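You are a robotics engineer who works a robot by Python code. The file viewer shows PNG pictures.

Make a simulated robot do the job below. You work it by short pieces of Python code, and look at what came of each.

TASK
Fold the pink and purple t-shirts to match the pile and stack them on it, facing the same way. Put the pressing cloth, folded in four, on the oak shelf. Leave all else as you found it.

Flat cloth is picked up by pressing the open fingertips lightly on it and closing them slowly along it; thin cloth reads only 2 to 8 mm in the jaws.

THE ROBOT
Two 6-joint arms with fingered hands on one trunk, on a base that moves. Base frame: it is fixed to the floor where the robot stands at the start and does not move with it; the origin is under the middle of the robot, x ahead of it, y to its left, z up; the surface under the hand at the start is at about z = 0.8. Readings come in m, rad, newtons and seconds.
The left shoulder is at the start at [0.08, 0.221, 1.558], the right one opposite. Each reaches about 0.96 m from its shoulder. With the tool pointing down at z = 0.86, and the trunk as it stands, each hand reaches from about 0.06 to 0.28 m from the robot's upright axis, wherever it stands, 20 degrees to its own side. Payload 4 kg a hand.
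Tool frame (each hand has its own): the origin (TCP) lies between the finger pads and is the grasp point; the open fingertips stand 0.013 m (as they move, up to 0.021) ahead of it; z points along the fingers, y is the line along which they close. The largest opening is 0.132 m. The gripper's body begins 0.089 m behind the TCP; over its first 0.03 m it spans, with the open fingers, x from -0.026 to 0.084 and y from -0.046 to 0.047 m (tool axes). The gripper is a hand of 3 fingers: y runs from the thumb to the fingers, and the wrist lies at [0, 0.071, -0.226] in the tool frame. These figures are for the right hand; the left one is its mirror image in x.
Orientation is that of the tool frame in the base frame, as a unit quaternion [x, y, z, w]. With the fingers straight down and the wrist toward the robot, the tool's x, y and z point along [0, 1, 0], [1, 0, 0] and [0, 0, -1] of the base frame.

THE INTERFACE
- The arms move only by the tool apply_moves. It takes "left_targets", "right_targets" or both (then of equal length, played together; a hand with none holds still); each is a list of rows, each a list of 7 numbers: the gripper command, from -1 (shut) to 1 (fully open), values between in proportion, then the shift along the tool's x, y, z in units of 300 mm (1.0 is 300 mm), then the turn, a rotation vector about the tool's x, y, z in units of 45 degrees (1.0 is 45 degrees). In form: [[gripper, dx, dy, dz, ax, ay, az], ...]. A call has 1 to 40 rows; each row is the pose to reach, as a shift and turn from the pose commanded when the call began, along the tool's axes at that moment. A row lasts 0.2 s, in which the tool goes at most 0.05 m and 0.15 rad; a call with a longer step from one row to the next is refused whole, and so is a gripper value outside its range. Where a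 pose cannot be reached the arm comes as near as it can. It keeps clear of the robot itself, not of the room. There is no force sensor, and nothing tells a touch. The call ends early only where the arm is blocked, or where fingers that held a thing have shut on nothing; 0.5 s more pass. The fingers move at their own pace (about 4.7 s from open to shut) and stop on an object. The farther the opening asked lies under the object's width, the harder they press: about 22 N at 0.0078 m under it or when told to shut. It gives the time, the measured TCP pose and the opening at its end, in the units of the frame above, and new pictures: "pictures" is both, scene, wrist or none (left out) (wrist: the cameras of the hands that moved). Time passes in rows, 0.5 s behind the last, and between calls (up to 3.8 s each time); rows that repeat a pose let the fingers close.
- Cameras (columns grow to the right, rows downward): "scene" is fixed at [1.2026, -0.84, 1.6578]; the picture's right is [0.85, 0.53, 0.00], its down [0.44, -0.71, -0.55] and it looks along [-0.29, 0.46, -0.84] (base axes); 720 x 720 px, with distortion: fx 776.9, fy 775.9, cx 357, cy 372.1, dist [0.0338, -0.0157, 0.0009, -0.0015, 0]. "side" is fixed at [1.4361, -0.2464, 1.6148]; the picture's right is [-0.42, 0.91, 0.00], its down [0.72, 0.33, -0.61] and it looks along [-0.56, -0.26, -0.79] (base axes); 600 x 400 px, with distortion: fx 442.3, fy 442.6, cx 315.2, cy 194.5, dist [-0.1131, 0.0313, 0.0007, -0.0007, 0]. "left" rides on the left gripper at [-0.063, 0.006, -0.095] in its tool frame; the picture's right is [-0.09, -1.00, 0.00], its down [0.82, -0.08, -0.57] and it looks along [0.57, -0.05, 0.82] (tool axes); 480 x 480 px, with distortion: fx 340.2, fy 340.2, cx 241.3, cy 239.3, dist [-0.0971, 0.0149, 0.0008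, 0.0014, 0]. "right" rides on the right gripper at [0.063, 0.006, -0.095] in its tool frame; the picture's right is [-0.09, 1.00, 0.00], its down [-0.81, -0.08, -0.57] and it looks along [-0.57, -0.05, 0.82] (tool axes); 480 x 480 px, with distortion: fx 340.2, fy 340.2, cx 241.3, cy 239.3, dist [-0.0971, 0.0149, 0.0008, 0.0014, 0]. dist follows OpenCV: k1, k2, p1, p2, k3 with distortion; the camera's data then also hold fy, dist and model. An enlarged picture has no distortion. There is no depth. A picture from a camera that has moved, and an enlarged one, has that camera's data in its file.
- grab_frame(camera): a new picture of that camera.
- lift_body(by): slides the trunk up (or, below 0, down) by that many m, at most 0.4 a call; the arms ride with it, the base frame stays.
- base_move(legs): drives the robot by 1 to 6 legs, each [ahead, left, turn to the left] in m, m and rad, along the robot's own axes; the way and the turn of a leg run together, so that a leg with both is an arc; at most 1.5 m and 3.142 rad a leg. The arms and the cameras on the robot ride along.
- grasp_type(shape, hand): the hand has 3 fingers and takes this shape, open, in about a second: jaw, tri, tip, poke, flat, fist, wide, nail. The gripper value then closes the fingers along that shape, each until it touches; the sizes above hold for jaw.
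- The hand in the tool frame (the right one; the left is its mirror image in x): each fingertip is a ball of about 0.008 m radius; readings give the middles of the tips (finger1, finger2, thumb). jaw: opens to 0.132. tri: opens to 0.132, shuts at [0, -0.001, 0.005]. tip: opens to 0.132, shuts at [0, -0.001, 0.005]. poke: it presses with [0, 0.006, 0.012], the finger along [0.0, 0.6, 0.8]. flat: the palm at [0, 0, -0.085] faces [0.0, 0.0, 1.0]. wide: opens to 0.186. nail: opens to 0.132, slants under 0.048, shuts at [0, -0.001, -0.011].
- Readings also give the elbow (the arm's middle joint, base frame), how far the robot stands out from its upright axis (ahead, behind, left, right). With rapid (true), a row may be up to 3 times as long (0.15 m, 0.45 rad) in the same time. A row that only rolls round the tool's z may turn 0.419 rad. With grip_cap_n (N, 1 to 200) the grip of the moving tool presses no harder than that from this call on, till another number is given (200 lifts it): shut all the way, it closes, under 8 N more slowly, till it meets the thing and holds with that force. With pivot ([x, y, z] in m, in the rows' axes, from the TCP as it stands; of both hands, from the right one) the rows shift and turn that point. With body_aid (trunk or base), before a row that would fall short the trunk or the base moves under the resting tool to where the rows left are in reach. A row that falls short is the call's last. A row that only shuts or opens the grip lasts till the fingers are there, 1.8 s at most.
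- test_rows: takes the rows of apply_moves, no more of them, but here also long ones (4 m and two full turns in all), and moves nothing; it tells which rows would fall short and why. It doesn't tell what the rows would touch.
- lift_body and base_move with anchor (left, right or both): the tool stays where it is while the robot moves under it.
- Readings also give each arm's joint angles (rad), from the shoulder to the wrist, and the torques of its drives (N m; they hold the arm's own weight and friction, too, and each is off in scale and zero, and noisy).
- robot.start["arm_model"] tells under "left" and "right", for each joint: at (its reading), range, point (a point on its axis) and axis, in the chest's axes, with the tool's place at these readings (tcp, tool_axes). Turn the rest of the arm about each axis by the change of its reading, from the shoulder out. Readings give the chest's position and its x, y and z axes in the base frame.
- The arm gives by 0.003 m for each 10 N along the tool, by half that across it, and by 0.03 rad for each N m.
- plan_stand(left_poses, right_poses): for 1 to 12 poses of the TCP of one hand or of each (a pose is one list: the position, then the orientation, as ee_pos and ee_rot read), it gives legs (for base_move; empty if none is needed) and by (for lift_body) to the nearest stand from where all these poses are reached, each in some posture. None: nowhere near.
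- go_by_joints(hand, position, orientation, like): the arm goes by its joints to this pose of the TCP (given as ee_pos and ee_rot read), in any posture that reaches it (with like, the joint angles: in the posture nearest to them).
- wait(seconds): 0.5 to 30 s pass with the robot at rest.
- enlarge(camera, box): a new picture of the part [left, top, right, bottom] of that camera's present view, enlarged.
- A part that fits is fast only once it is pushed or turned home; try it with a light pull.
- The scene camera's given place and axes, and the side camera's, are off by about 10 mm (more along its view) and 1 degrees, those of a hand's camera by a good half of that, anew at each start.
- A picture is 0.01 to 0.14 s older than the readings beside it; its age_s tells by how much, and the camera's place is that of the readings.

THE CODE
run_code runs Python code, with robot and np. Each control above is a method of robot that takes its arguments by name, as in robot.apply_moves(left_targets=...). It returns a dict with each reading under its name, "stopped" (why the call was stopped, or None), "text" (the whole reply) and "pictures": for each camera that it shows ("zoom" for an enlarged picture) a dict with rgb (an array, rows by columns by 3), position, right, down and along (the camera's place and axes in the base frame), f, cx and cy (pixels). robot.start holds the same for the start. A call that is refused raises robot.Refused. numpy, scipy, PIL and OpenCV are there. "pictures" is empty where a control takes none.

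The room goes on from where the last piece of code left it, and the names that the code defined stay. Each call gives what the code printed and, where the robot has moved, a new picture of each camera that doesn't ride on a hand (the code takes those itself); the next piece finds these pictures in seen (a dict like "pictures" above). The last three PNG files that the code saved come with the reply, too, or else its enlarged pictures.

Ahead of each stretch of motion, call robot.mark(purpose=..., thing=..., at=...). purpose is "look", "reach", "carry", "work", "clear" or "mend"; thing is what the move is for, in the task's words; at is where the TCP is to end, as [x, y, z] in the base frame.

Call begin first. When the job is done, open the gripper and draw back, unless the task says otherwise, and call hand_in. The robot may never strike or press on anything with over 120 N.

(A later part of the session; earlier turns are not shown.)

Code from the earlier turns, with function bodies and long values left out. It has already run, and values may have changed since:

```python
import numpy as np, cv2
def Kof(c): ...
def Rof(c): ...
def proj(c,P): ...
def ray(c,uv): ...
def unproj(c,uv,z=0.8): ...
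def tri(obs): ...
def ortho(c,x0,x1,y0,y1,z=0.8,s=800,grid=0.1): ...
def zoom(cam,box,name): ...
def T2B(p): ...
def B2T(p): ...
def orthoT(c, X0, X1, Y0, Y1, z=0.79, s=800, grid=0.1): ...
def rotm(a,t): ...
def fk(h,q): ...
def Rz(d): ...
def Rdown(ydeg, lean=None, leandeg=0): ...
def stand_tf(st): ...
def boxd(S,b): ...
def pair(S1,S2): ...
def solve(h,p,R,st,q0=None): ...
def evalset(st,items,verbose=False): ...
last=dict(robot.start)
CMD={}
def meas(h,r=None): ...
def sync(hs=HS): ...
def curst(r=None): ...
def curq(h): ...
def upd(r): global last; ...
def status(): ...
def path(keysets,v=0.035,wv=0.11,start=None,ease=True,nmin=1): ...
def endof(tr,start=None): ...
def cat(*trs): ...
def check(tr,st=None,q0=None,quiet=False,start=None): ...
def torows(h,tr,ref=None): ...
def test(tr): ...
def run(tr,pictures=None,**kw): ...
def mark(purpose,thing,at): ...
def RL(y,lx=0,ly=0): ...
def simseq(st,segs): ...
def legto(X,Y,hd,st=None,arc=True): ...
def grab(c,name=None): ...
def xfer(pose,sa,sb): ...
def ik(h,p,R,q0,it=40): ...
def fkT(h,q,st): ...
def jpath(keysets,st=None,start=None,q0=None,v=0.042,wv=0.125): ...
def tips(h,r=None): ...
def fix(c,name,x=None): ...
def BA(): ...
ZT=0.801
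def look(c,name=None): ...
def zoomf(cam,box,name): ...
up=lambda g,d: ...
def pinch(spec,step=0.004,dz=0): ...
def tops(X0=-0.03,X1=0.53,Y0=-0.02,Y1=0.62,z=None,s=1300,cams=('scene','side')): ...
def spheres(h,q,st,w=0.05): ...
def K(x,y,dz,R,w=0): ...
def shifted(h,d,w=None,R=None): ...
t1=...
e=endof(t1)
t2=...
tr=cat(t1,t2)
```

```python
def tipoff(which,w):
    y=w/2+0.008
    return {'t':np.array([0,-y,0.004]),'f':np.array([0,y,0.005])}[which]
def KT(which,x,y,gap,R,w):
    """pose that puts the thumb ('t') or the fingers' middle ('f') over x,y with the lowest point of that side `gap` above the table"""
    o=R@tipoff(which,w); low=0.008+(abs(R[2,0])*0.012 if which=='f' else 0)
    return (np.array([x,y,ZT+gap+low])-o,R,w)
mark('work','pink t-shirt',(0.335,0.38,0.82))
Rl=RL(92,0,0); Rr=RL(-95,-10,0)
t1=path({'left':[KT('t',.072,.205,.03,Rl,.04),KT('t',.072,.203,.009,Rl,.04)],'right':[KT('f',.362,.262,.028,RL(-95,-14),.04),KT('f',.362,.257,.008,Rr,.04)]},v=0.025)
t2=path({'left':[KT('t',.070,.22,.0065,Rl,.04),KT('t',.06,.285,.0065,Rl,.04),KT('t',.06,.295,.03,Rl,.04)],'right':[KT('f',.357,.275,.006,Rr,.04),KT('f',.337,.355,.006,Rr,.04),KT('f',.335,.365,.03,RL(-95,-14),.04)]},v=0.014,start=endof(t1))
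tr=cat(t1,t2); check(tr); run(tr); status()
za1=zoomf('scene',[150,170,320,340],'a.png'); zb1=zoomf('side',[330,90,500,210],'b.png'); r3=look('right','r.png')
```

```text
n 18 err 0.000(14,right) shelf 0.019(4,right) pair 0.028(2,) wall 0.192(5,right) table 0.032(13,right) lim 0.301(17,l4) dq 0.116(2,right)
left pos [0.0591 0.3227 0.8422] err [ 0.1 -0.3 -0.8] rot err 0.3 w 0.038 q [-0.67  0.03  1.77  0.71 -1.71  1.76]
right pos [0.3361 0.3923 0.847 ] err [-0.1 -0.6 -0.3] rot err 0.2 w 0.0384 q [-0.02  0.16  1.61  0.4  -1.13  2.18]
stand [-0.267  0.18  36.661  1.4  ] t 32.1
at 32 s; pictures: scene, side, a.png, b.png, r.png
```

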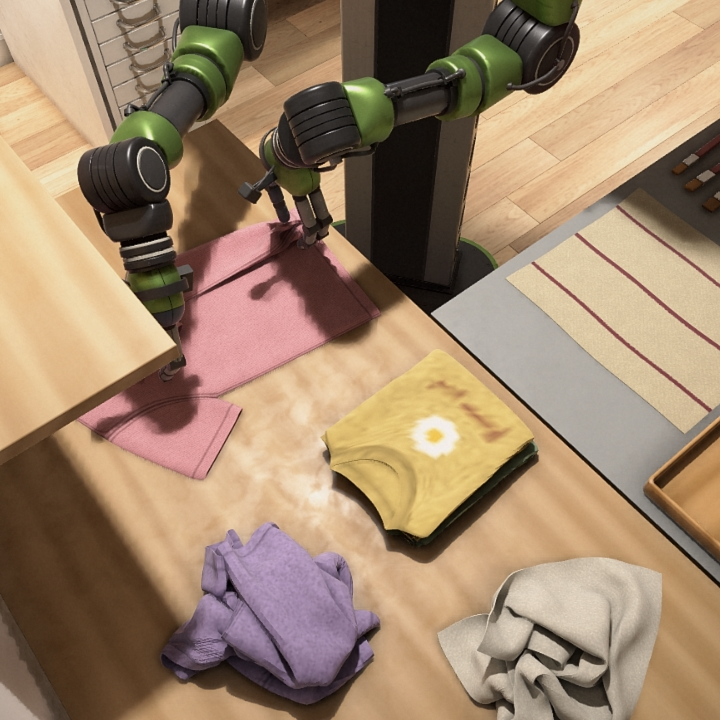

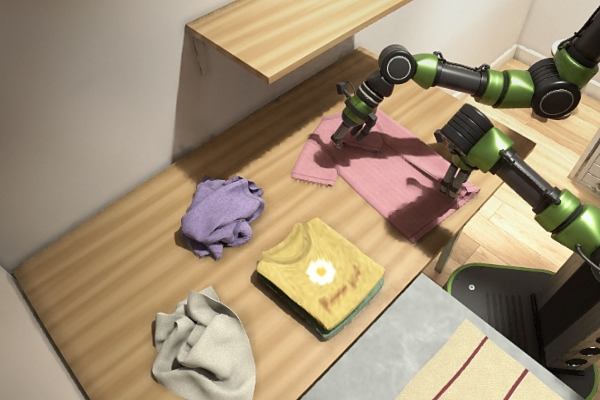

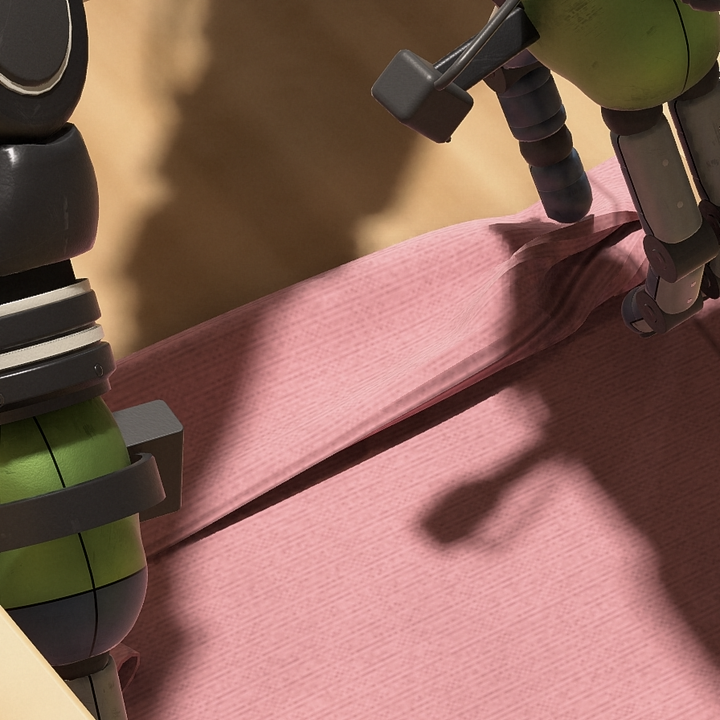

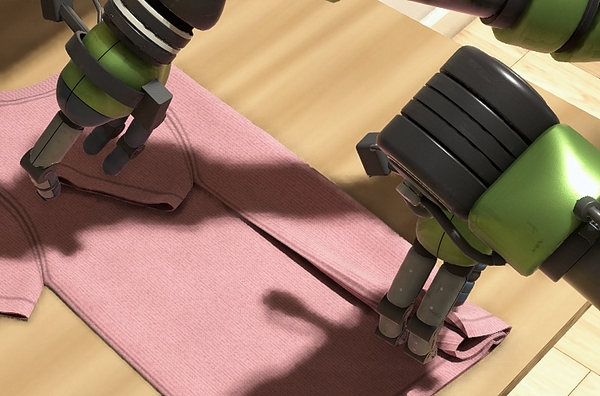

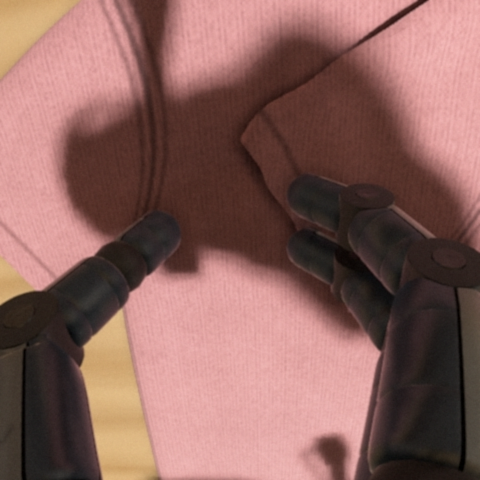

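```python
tops(); l3=look('left','l.png')
```

```text
at 32 s; pictures: a.png, b.png, l.png
```

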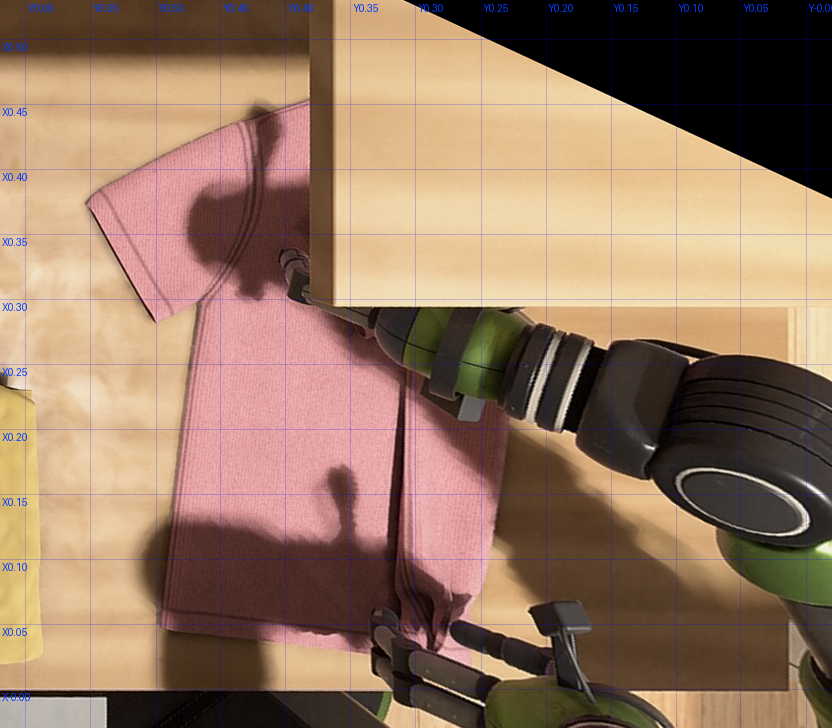

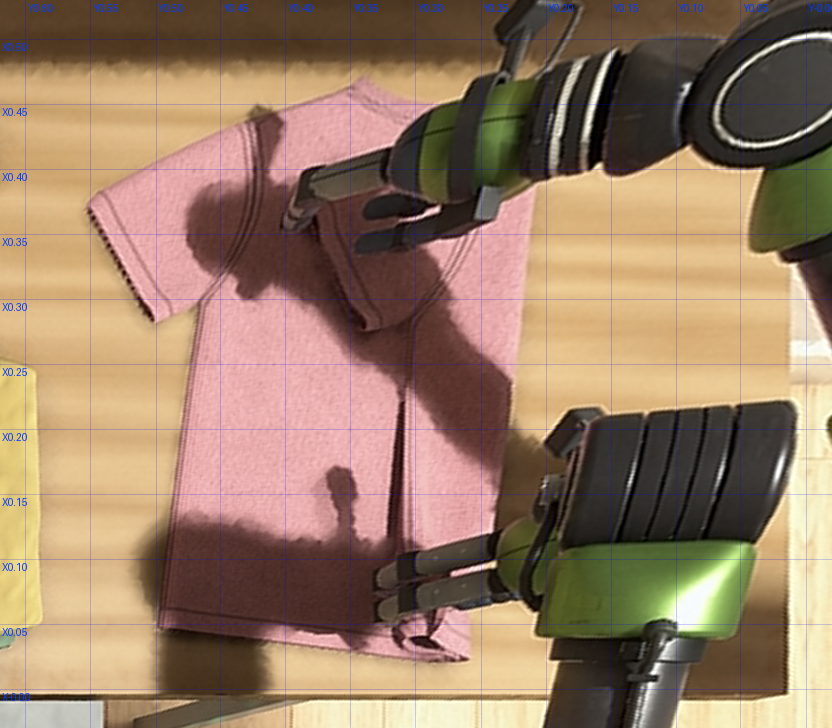

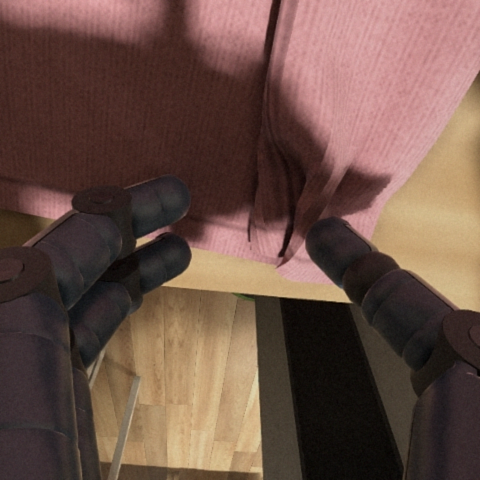

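```python
def TT(pt,ydeg,w,gt,gf,which='t',lx=0,ly=0):
    """pose with thumb ('t') / fingers ('f') / middle ('m') over pt, thumb `gt` and fingers `gf` above the table; lx,ly extra lean about the closing axis only"""
    R=Rdown(ydeg)
    if lx or ly:
        d=np.array([lx,ly,0.]); s=d@R[:,0]   # wrist toward +x_tool by s deg
        R=R@rotm([0,1,0],np.radians(-s))
    for it in range(3):
        ot=R@tipoff('t',w); of=R@tipoff('f',w); lowf=of[2]-abs(R[2,0])*0.012
        err=(gf-gt)-(lowf-ot[2]); ang=np.clip(err/(w+0.016),-0.3,0.3)
        ax=np.cross(R[:,1],[0,0,1.]); ax/=np.linalg.norm(ax); R=rotm(ax,ang)@R
    ot=R@tipoff('t',w); of=R@tipoff('f',w); o={'t':ot,'f':of,'m':(ot+of)/2}[which]
    return (np.array([pt[0]-o[0],pt[1]-o[1],ZT+gt+0.008-ot[2]]),R,w)
mark('work','pink t-shirt',(0.06,0.305,0.82))
a0=TT((0.052,0.264),84,0.006,0.003,0.005)
t1=path({'left':[up(a0,0.022),a0]},v=0.012,nmin=9)
t1['left']=[(p,R,max(0.006,0.04-0.0057*(i+1))) for i,(p,R,w) in enumerate(t1['left'])]
t2={'left':[TT((0.052,0.264),84,w,0.003,0.005) for w in np.arange(0.011,0.072,0.005)]}
t2['left']+= [t2['left'][-1]]
t3=path({'left':[up(t2['left'][-1],0.03)]},start=endof(t2),v=0.02)
tr=cat(t1,t2,t3); check(tr); print(np.degrees(np.arccos(-a0[1][2,2])))
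run(tr); status(); l3=look('left','l.png'); za1=zoomf('scene',[220,170,370,320],'a.png'); zb1=zoomf('side',[410,140,520,240],'b.png')
```

```text
n 27 err 0.000(10,left) shelf 0.043(0,right) pair 0.008(5,) wall 0.229(0,right) table 0.024(8,left) lim 0.233(26,l4) dq 0.051(2,left)
7.813075884650971
left pos [0.0567 0.3076 0.8469] err [ 0.2  0.5 -0.6] rot err 0.3 w 0.0706 q [-0.73  0.06  1.76  0.68 -1.78  1.72]
right pos [0.3361 0.3923 0.8471] err [-0.1 -0.6 -0.2] rot err 0.2 w 0.0384 q [-0.02  0.16  1.61  0.4  -1.13  2.18]
stand [-0.267  0.18  36.661  1.4  ] t 38.0
at 38 s; pictures: scene, side, l.png, a.png, b.png
```

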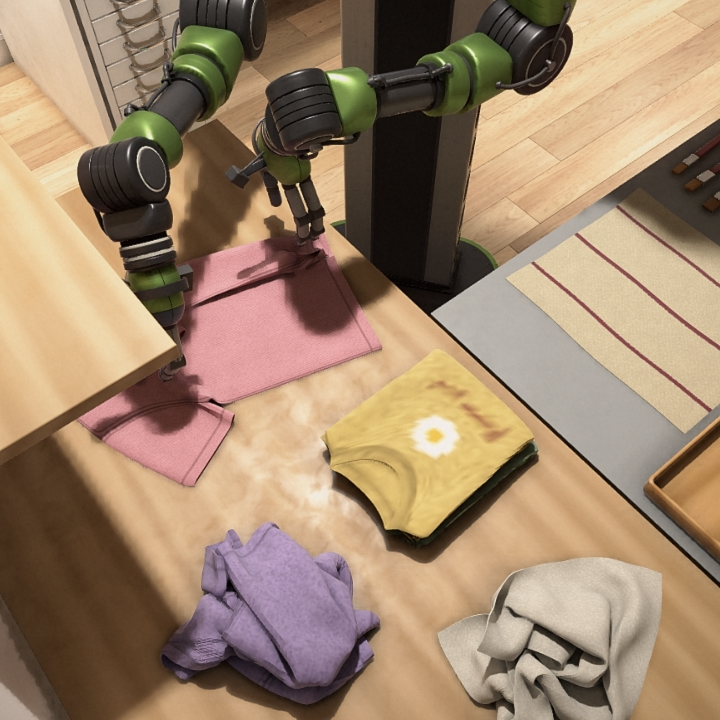

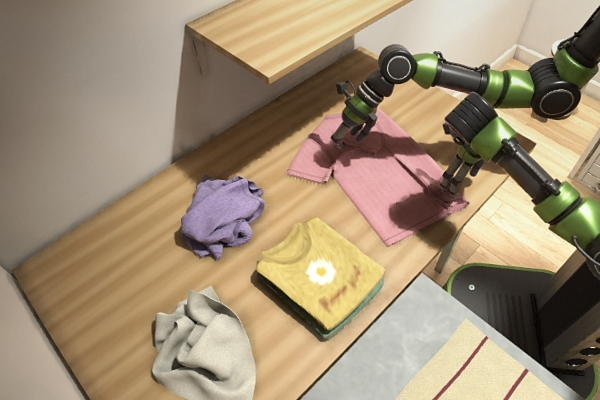

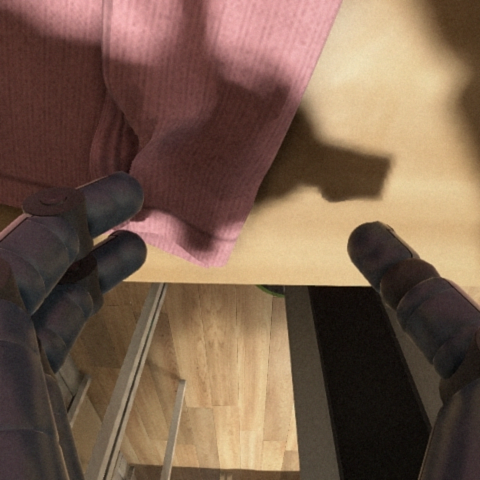

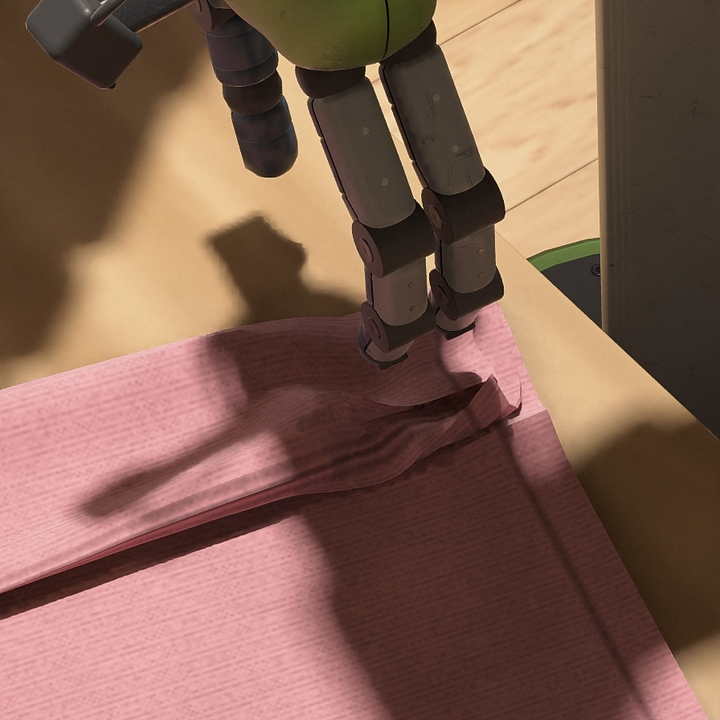

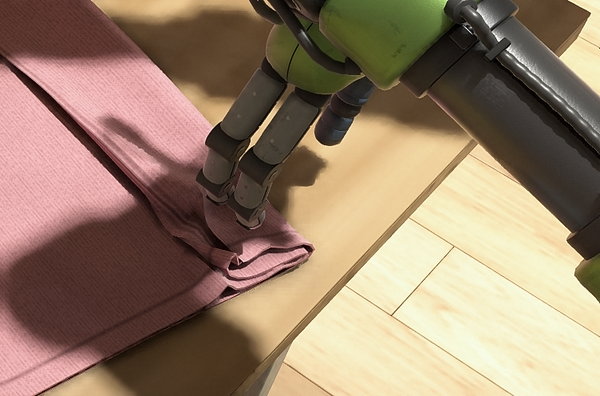

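```python
tops(); r3=look('right','r.png')
```

```text
at 38 s; pictures: a.png, b.png, r.png
```

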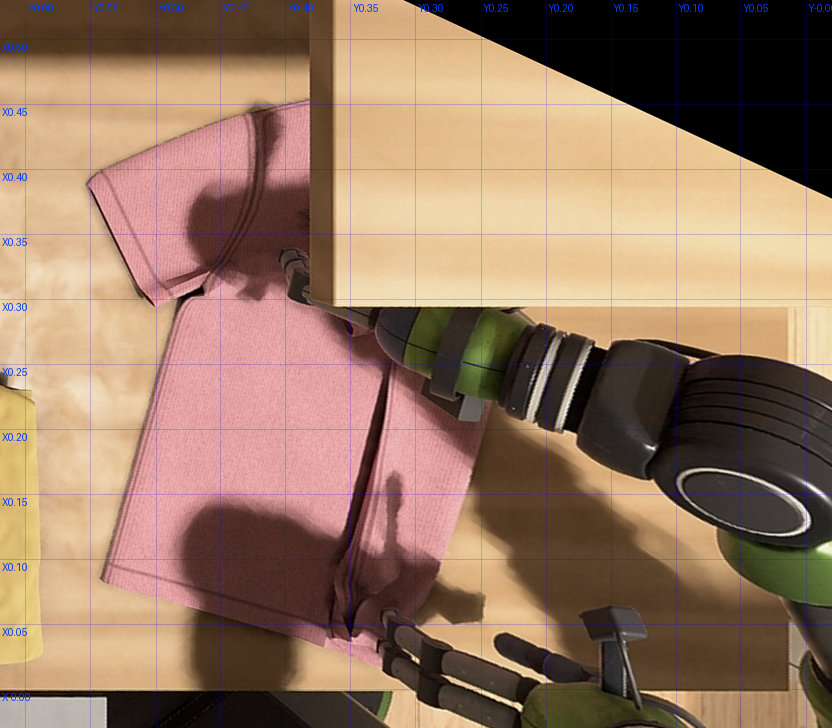

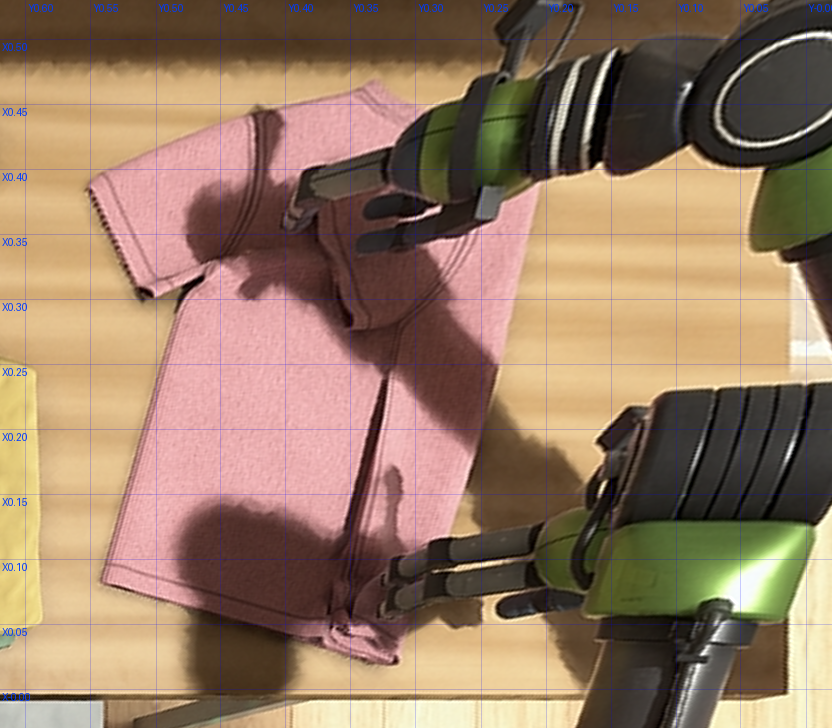

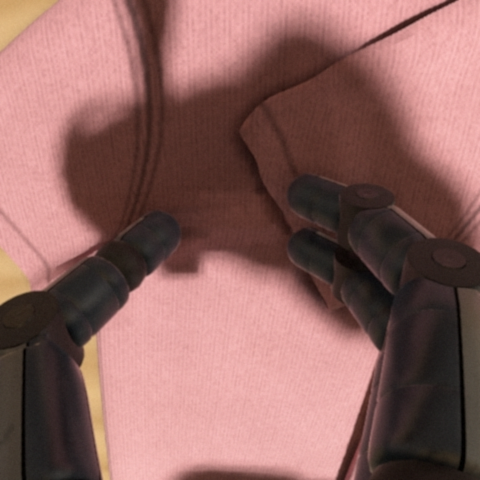

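```python
def dirv(d): return np.array([np.cos(np.radians(d)),np.sin(np.radians(d))])
wL=0.030
gL=TT(np.array([0.052,0.301])-0.006*dirv(75),75,wL,0.0005,0.005,'t')
gR=TT(np.array([0.403,0.204])-0.006*dirv(80),-100,wL,0.0045,0.0005,'f',lx=-13)
print(gL[0],gR[0],np.degrees(np.arccos(-gR[1][2,2])))
mark('reach','pink t-shirt',gR[0])
tr=path({'left':[(gL[0]+[0,0,0.03],gL[1],0.04),up(gL,0.016),up(gL,0.008)],'right':[(gR[0]+[-0.015,0.05,0.032],RL(-100,-20),wL),up(gR,0.016),up(gR,0.008)]},v=0.025)
check(tr); run(tr); status(); r3=look('right','r.png'); l3=look('left','l.png')
```

```text
[0.0562 0.3168 0.8162] [0.4049 0.2209 0.8172] 12.810474287367025
n 10 err 0.000(2,left) shelf 0.003(7,right) pair 0.045(0,) wall 0.158(8,right) table 0.031(9,left) lim 0.148(6,l4) dq 0.074(7,right)
left pos [0.0563 0.3167 0.8237] err [ 0.1 -0.2 -0.5] rot err 0.1 w 0.0283 q [-0.75  0.06  1.7   0.59 -1.81  1.55]
right pos [0.4052 0.2206 0.8254] err [ 0.3 -0.3  0.2] rot err 0.3 w 0.0286 q [ 0.39  0.12  1.6   0.58 -1.25  1.86]
stand [-0.267  0.18  36.661  1.4  ] t 40.5
at 41 s; pictures: scene, side, r.png, l.png
```

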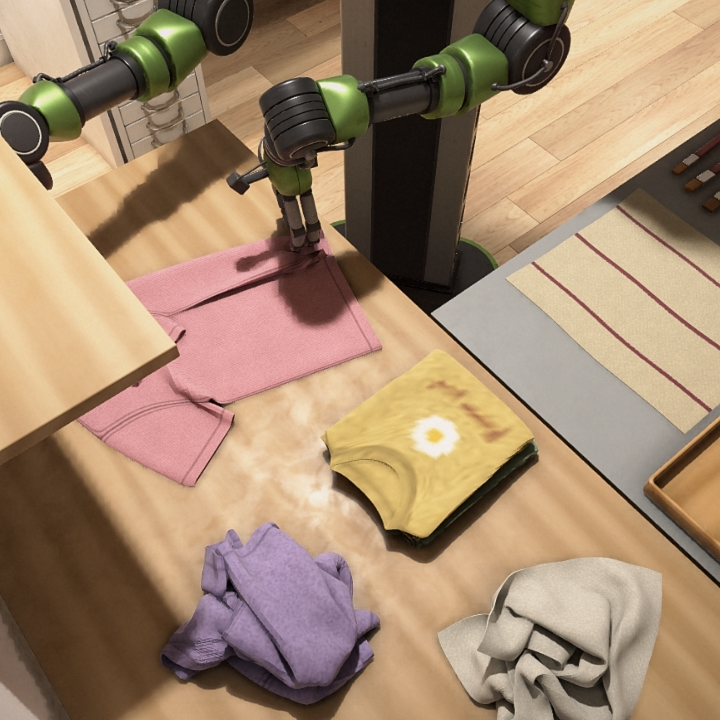

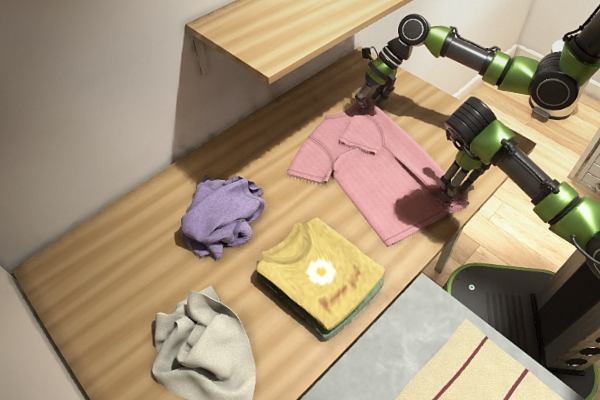

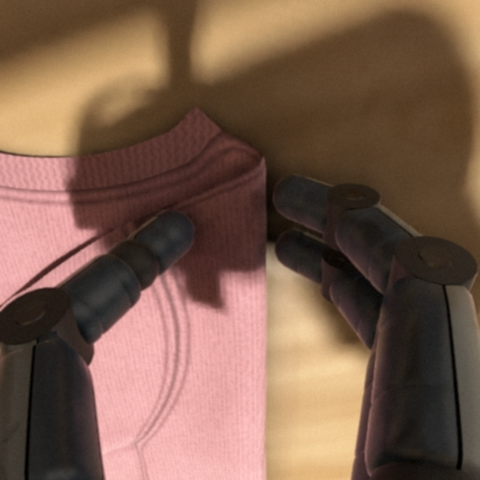

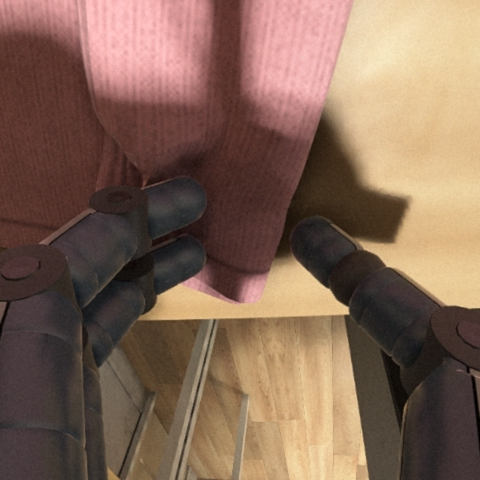

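```python
dL=np.r_[0.003*dirv(75),-0.002]; dR=np.r_[0.002*dirv(80),-0.002]
t1={'left':[(gL[0]+dL+[0,0,0.004],gL[1],wL),(gL[0]+dL,gL[1],wL),(gL[0]+dL,gL[1],wL)],'right':[(gR[0]+dR+[0,0,0.004],gR[1],wL),(gR[0]+dR,gR[1],wL),(gR[0]+dR,gR[1],wL)]}
run(t1); status()
tr=pinch({'left':0.6,'right':-0.6}); run(tr,grip_cap_n=12); status();print(last['left_fingertips'],last['right_fingertips'])
r3=look('right','r.png'); l3=look('left','l.png'); zoomf('side',[330,80,500,240],'b.png');
```

```text
left pos [0.0573 0.3188 0.8167] err [ 0.3 -0.9  2.5] rot err 0.3 w 0.0296 q [-0.74  0.07  1.68  0.59 -1.8   1.53]
right pos [0.4055 0.2223 0.818 ] err [ 0.3 -0.6  2.8] rot err 0.4 w 0.029 q [ 0.38  0.13  1.57  0.58 -1.23  1.85]
stand [-0.267  0.18  36.661  1.401] t 41.4
left pos [0.0593 0.3262 0.815 ] err [ 0.3 -1.   0.8] rot err 0.2 w 0.0099 q [-0.73  0.07  1.67  0.59 -1.8   1.51]
right pos [0.4067 0.2299 0.8162] err [ 0.2 -0.7  1. ] rot err 0.3 w 0.009 q [ 0.37  0.13  1.55  0.58 -1.22  1.86]
stand [-0.267  0.18  36.661  1.4  ] t 43.7
[[-0.0125, 0.0072, 0.003], [0.0117, 0.0068, 0.0031], [0.0001, -0.0089, 0.0005]] [[0.0122, 0.0091, 0.0038], [-0.0121, 0.0096, 0.0042], [0.0, -0.0095, 0.0009]]
at 44 s; pictures: scene, side, r.png, l.png, b.png
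```

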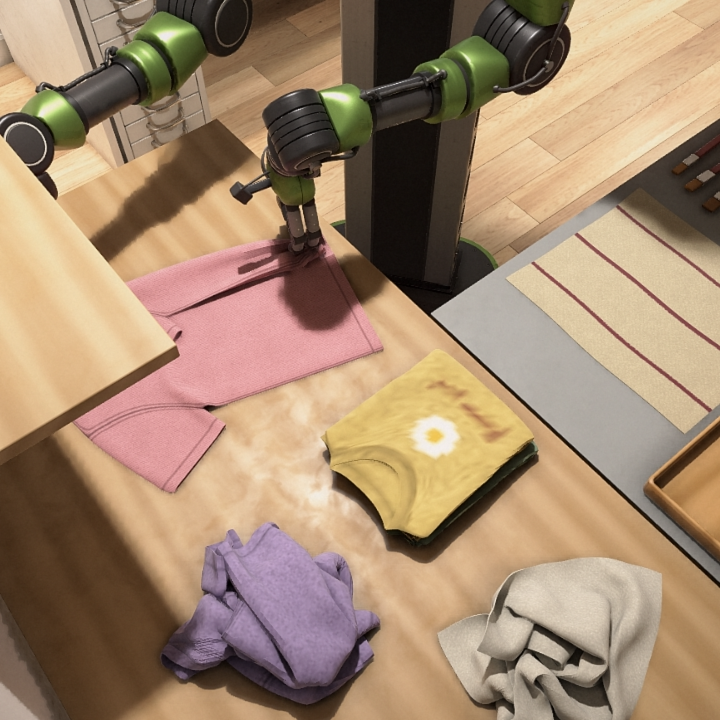

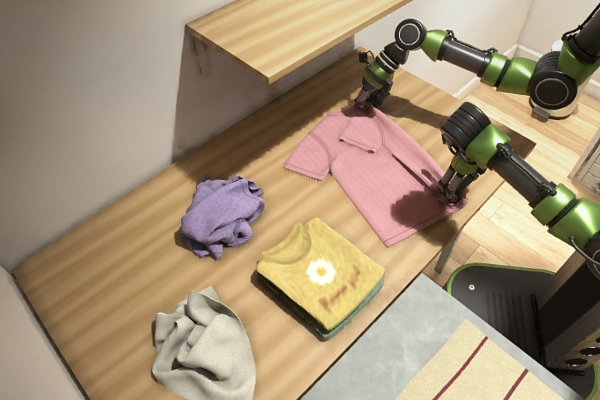

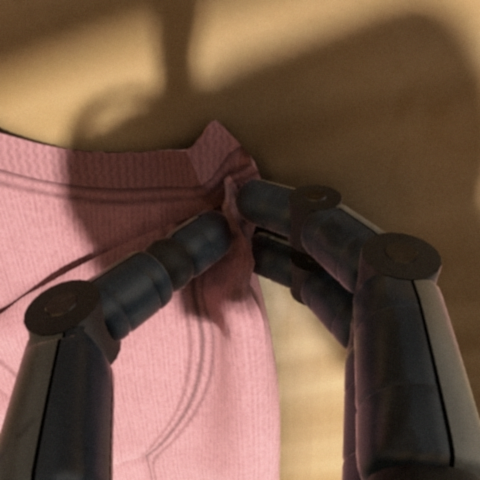

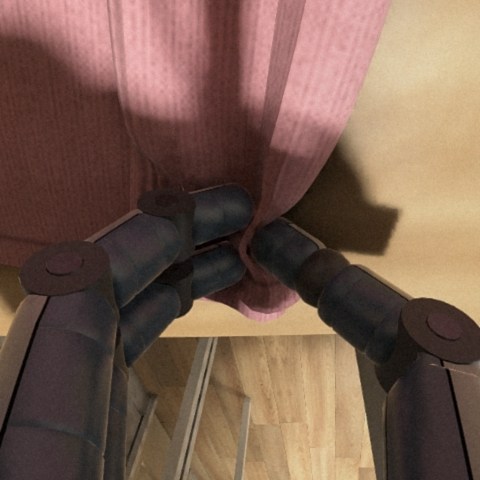

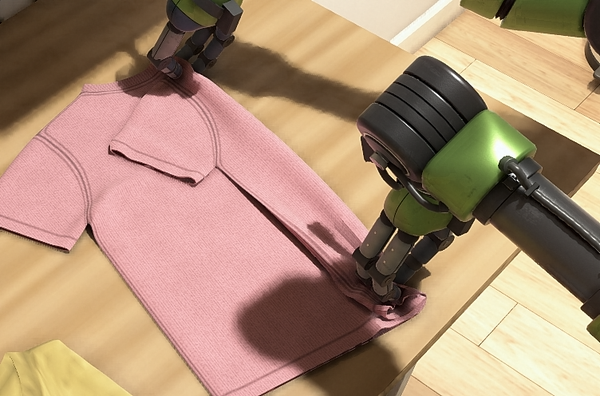

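```python
mark('work','pink t-shirt',(0.394,0.135,0.83))
tr=path({'left':[K(.056,.30,.026,RL(77)),K(.034,.135,.026,RL(90))],'right':[K(.404,.218,.026,RL(-100,-16)),K(.395,.135,.026,RL(-92,-18))]},v=0.025)
check(tr); run(tr); status(); tops(); r3=look('right','r.png')
```

```text
n 10 err 0.000(9,left) shelf 0.018(1,right) pair 0.009(9,) wall 0.158(0,right) table 0.026(0,left) lim 0.206(0,l4) dq 0.077(1,left)
left pos [0.0347 0.1345 0.8265] err [ 0.7 -0.5 -0.5] rot err 0.4 w 0.009 q [-1.13  0.1   1.64  0.62 -1.4   2.07]
right pos [0.3951 0.1345 0.8271] err [ 0.1 -0.5  0.1] rot err 0.2 w 0.0061 q [ 0.6   0.03  1.69  0.69 -1.4   1.52]
stand [-0.267  0.18  36.661  1.4  ] t 46.2
at 46 s; pictures: scene, side, a.png, b.png, r.png
```

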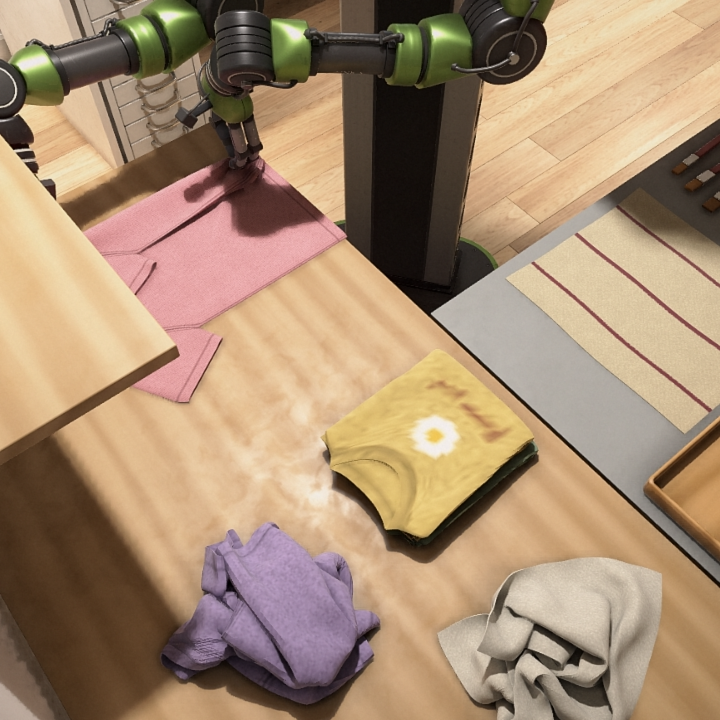

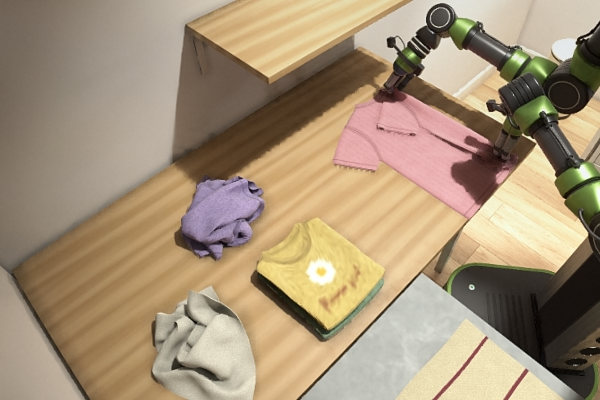

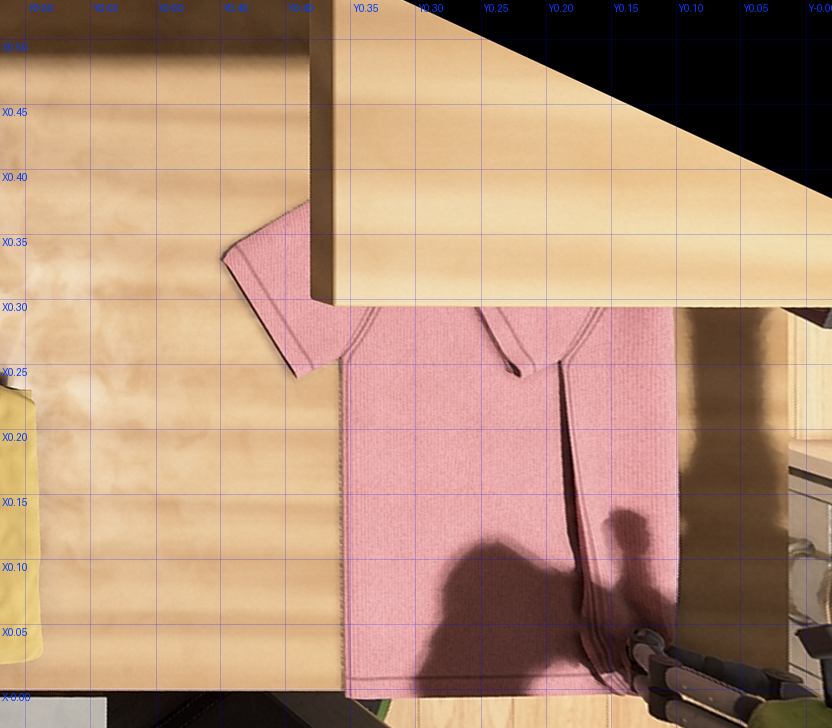

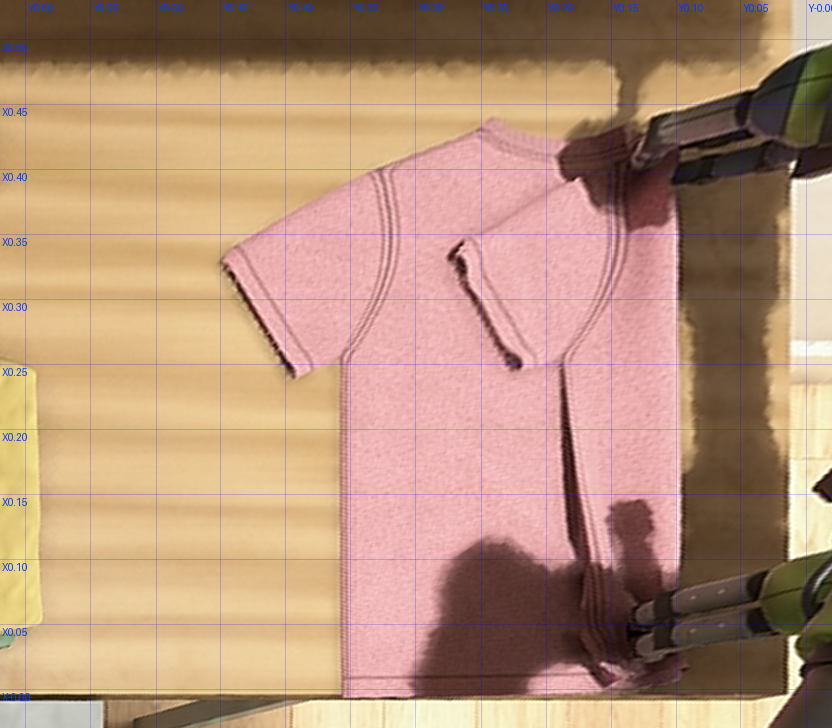

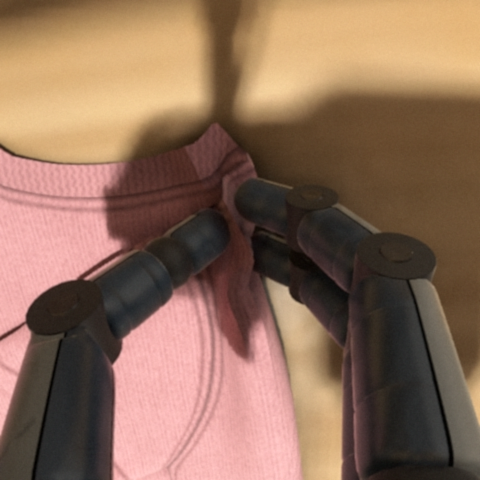

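```python
mark('work','pink t-shirt',(0.395,0.412,0.83))
Yf=0.274
ks=[(25,0.143,-26,0),(55,0.139,-38,0),(90,0.135,-43,3),(125,0.133,-38,10),(152,0.134,-27,17)]
L=[];Rr=[]
for a,r,lx,ly in ks:
    y=Yf-r*np.cos(np.radians(a)); z=0.006+r*np.sin(np.radians(a))
    L.append(K(.034,y,z,RL(92+a*0.1,lx*0.3,ly))); Rr.append(K(.394,y,z,RL(-94,lx,ly)))
tr=path({'left':L,'right':Rr},v=0.024,wv=0.09); check(tr)
```

```text
n 17 err 0.000(0,right) shelf 0.016(9,right) pair -0.005(2,) wall 0.179(0,right) table 0.040(0,right) lim 0.311(16,l4) dq 0.112(14,right)
at 46 s; pictures: none, as the robot has not moved
```

```python
L=[];Rr=[]
for (a,r,lx,ly),(llx,lly) in zip(ks,[(0,9),(0,14),(-3,16),(-5,18),(-5,20)]):
    y=Yf-r*np.cos(np.radians(a)); z=0.006+r*np.sin(np.radians(a))
    L.append(K(.034,y,z,RL(92+a*0.07,llx,lly))); Rr.append(K(.394,y,z,RL(-94,lx,ly)))
tr=path({'left':L,'right':Rr},v=0.024,wv=0.09); q,res=check(tr)
if res['pair']>0.003 and res['err']<1e-3:
    run(tr); status(); tops(); r3=look('right','r.png')
```

```text
n 17 err 0.000(16,left) shelf 0.016(9,right) pair 0.008(0,) wall 0.179(0,right) table 0.039(0,right) lim 0.217(14,l4) dq 0.113(14,right)
left pos [0.0341 0.3922 0.8693] err [ 0.1 -0.1 -0.6] rot err 0.4 w 0.0065 q [-0.27 -0.06  1.83  1.09 -1.79  1.67]
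right pos [0.3938 0.392  0.87  ] err [-0.2 -0.3  0.1] rot err 0.2 w 0.0055 q [-0.12  0.3   1.47  0.   -1.13  2.22]
stand [-0.267  0.18  36.661  1.4  ] t 50.9
at 51 s; pictures: scene, side, a.png, b.png, r.png
```

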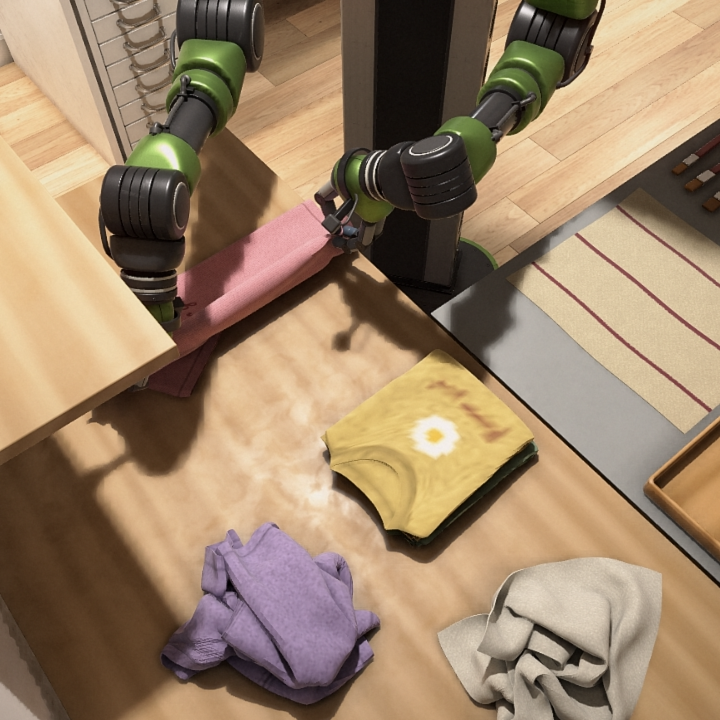

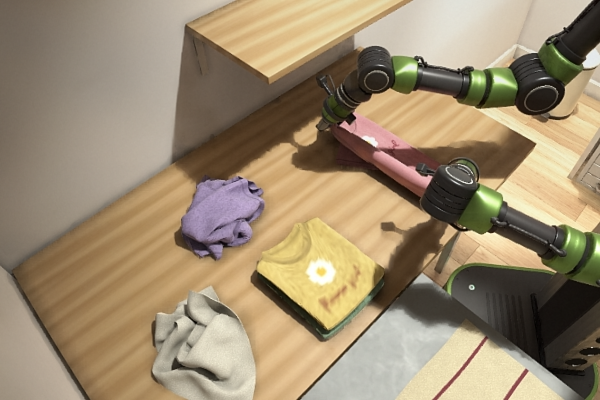

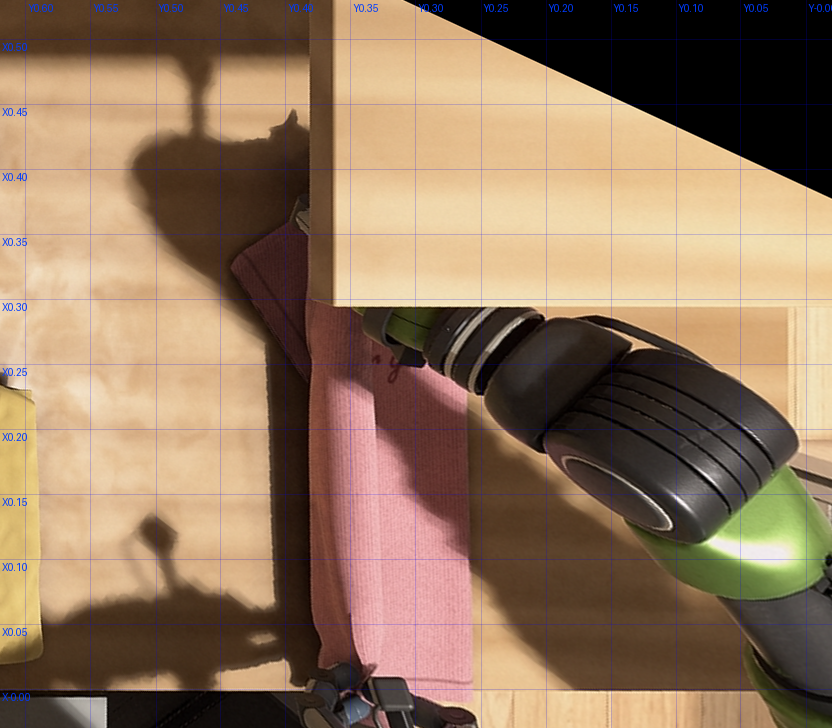

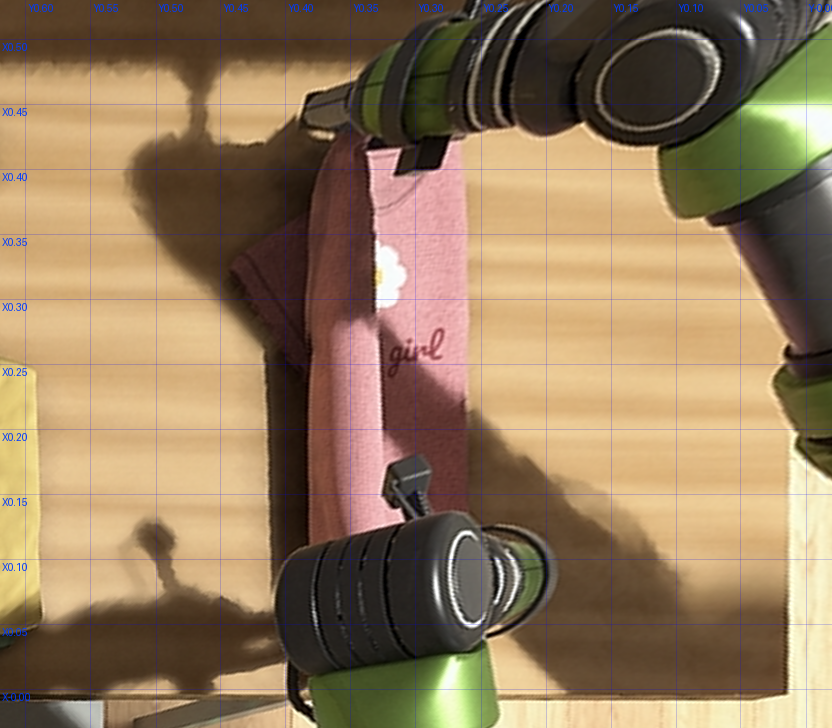

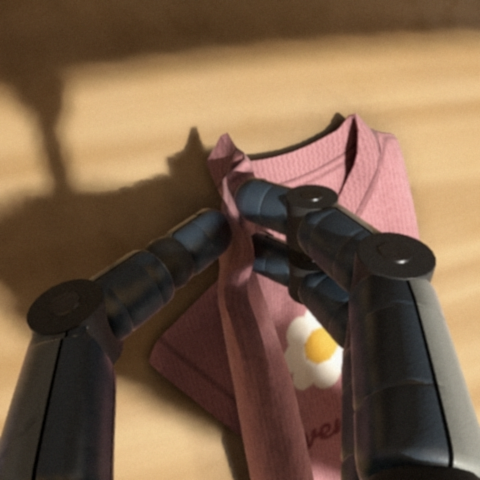

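```python
tr=path({'left':[K(.034,.404,.047,RL(102,-3,24)),K(.034,.411,.031,RL(100,0,26))],'right':[K(.394,.404,.047,RL(-94,-21,22)),K(.394,.411,.031,RL(-94,-17,25))]},v=0.014,wv=0.07); q,res=check(tr)
run(tr); status(); za1=zoomf('scene',[110,180,400,430],'a.png'); zb1=zoomf('side',[310,100,480,230],'b.png'); r3=look('right','r.png')
```

```text
n 6 err 0.000(5,left) shelf 0.012(5,right) pair 0.128(0,) wall 0.176(5,right) table 0.023(5,left) lim 0.133(5,l4) dq 0.096(3,right)
left pos [0.0341 0.4104 0.8321] err [ 0.1 -0.6  0.1] rot err 0.2 w 0.0065 q [-0.2   0.03  1.58  1.14 -1.88  1.56]
right pos [0.3932 0.4111 0.8314] err [-0.8  0.1 -0.6] rot err 0.0 w 0.0055 q [-0.14  0.49  1.1  -0.03 -1.18  2.32]
stand [-0.267  0.18  36.661  1.4  ] t 52.7
at 53 s; pictures: scene, side, a.png, b.png, r.png
```

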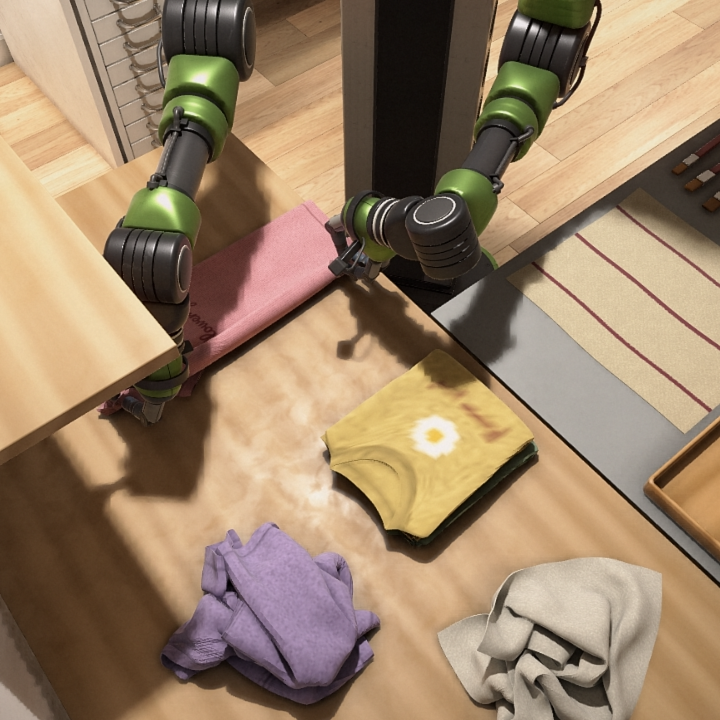

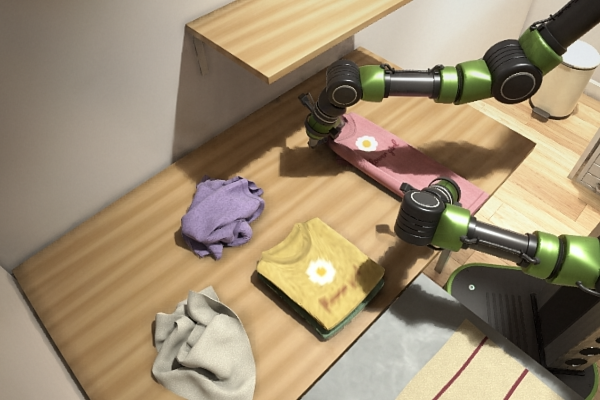

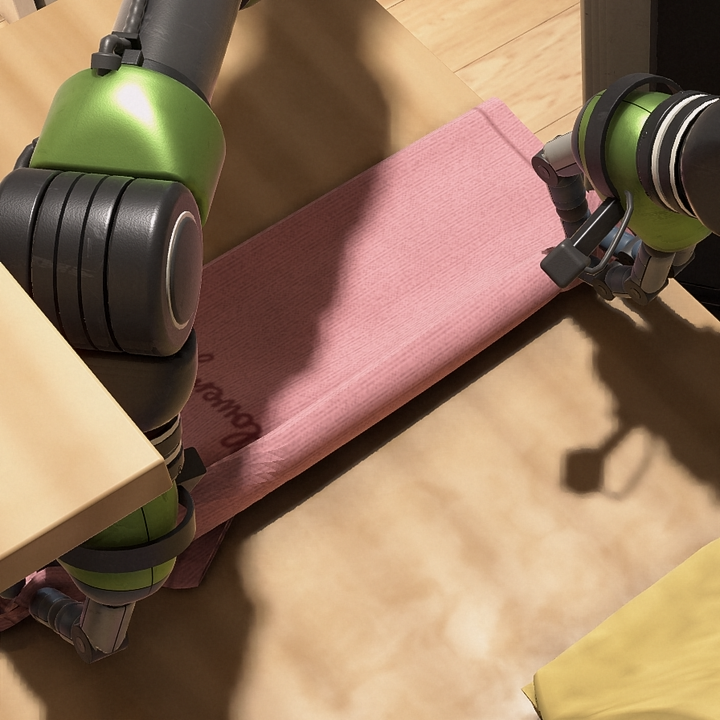

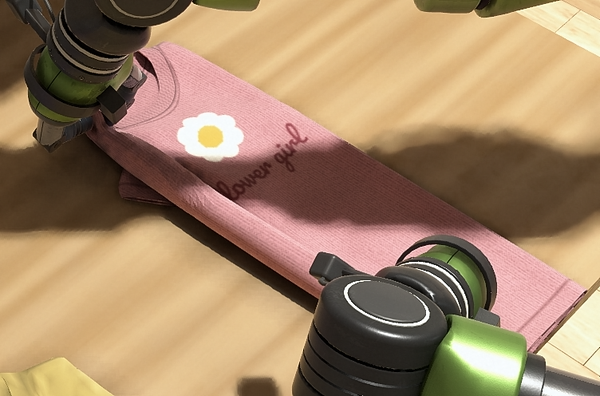

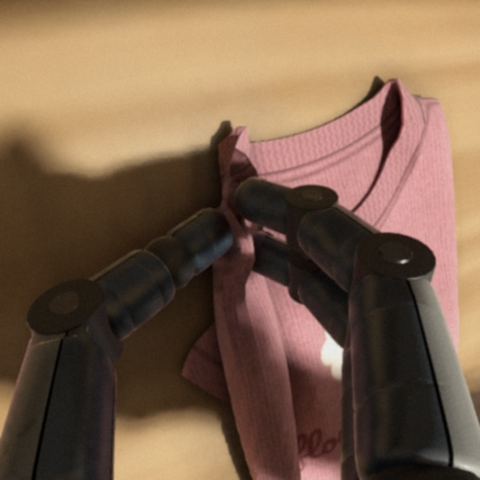

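```python
mark('clear','pink t-shirt',(0.394,0.425,0.835))
t1=path({'left':[K(.034,.424,.034,RL(98,0,10),.026)],'right':[K(.394,.424,.034,RL(-94,-17,10),.026)]},ease=False,nmin=6)
check(t1); run(t1); status(); za1=zoomf('scene',[110,180,400,430],'a.png'); zb1=zoomf('side',[310,100,480,230],'b.png'); r3=look('right','r.png'); l3=look('left')
```

```text
n 6 err 0.000(1,right) shelf 0.009(4,right) pair 0.151(5,) wall 0.176(0,right) table 0.025(0,left) lim 0.137(0,l4) dq 0.044(5,right)
left pos [0.0346 0.4235 0.8349] err [ 0.6 -0.5 -0.1] rot err 0.2 w 0.0267 q [-0.3  -0.    1.74  0.89 -1.85  1.59]
right pos [0.3937 0.424  0.8353] err [-0.3  0.   0.3] rot err 0.3 w 0.0258 q [-0.08  0.39  1.27  0.22 -1.09  2.2 ]
stand [-0.267  0.18  36.661  1.4  ] t 54.4
at 54 s; pictures: scene, side, a.png, b.png, r.png
```

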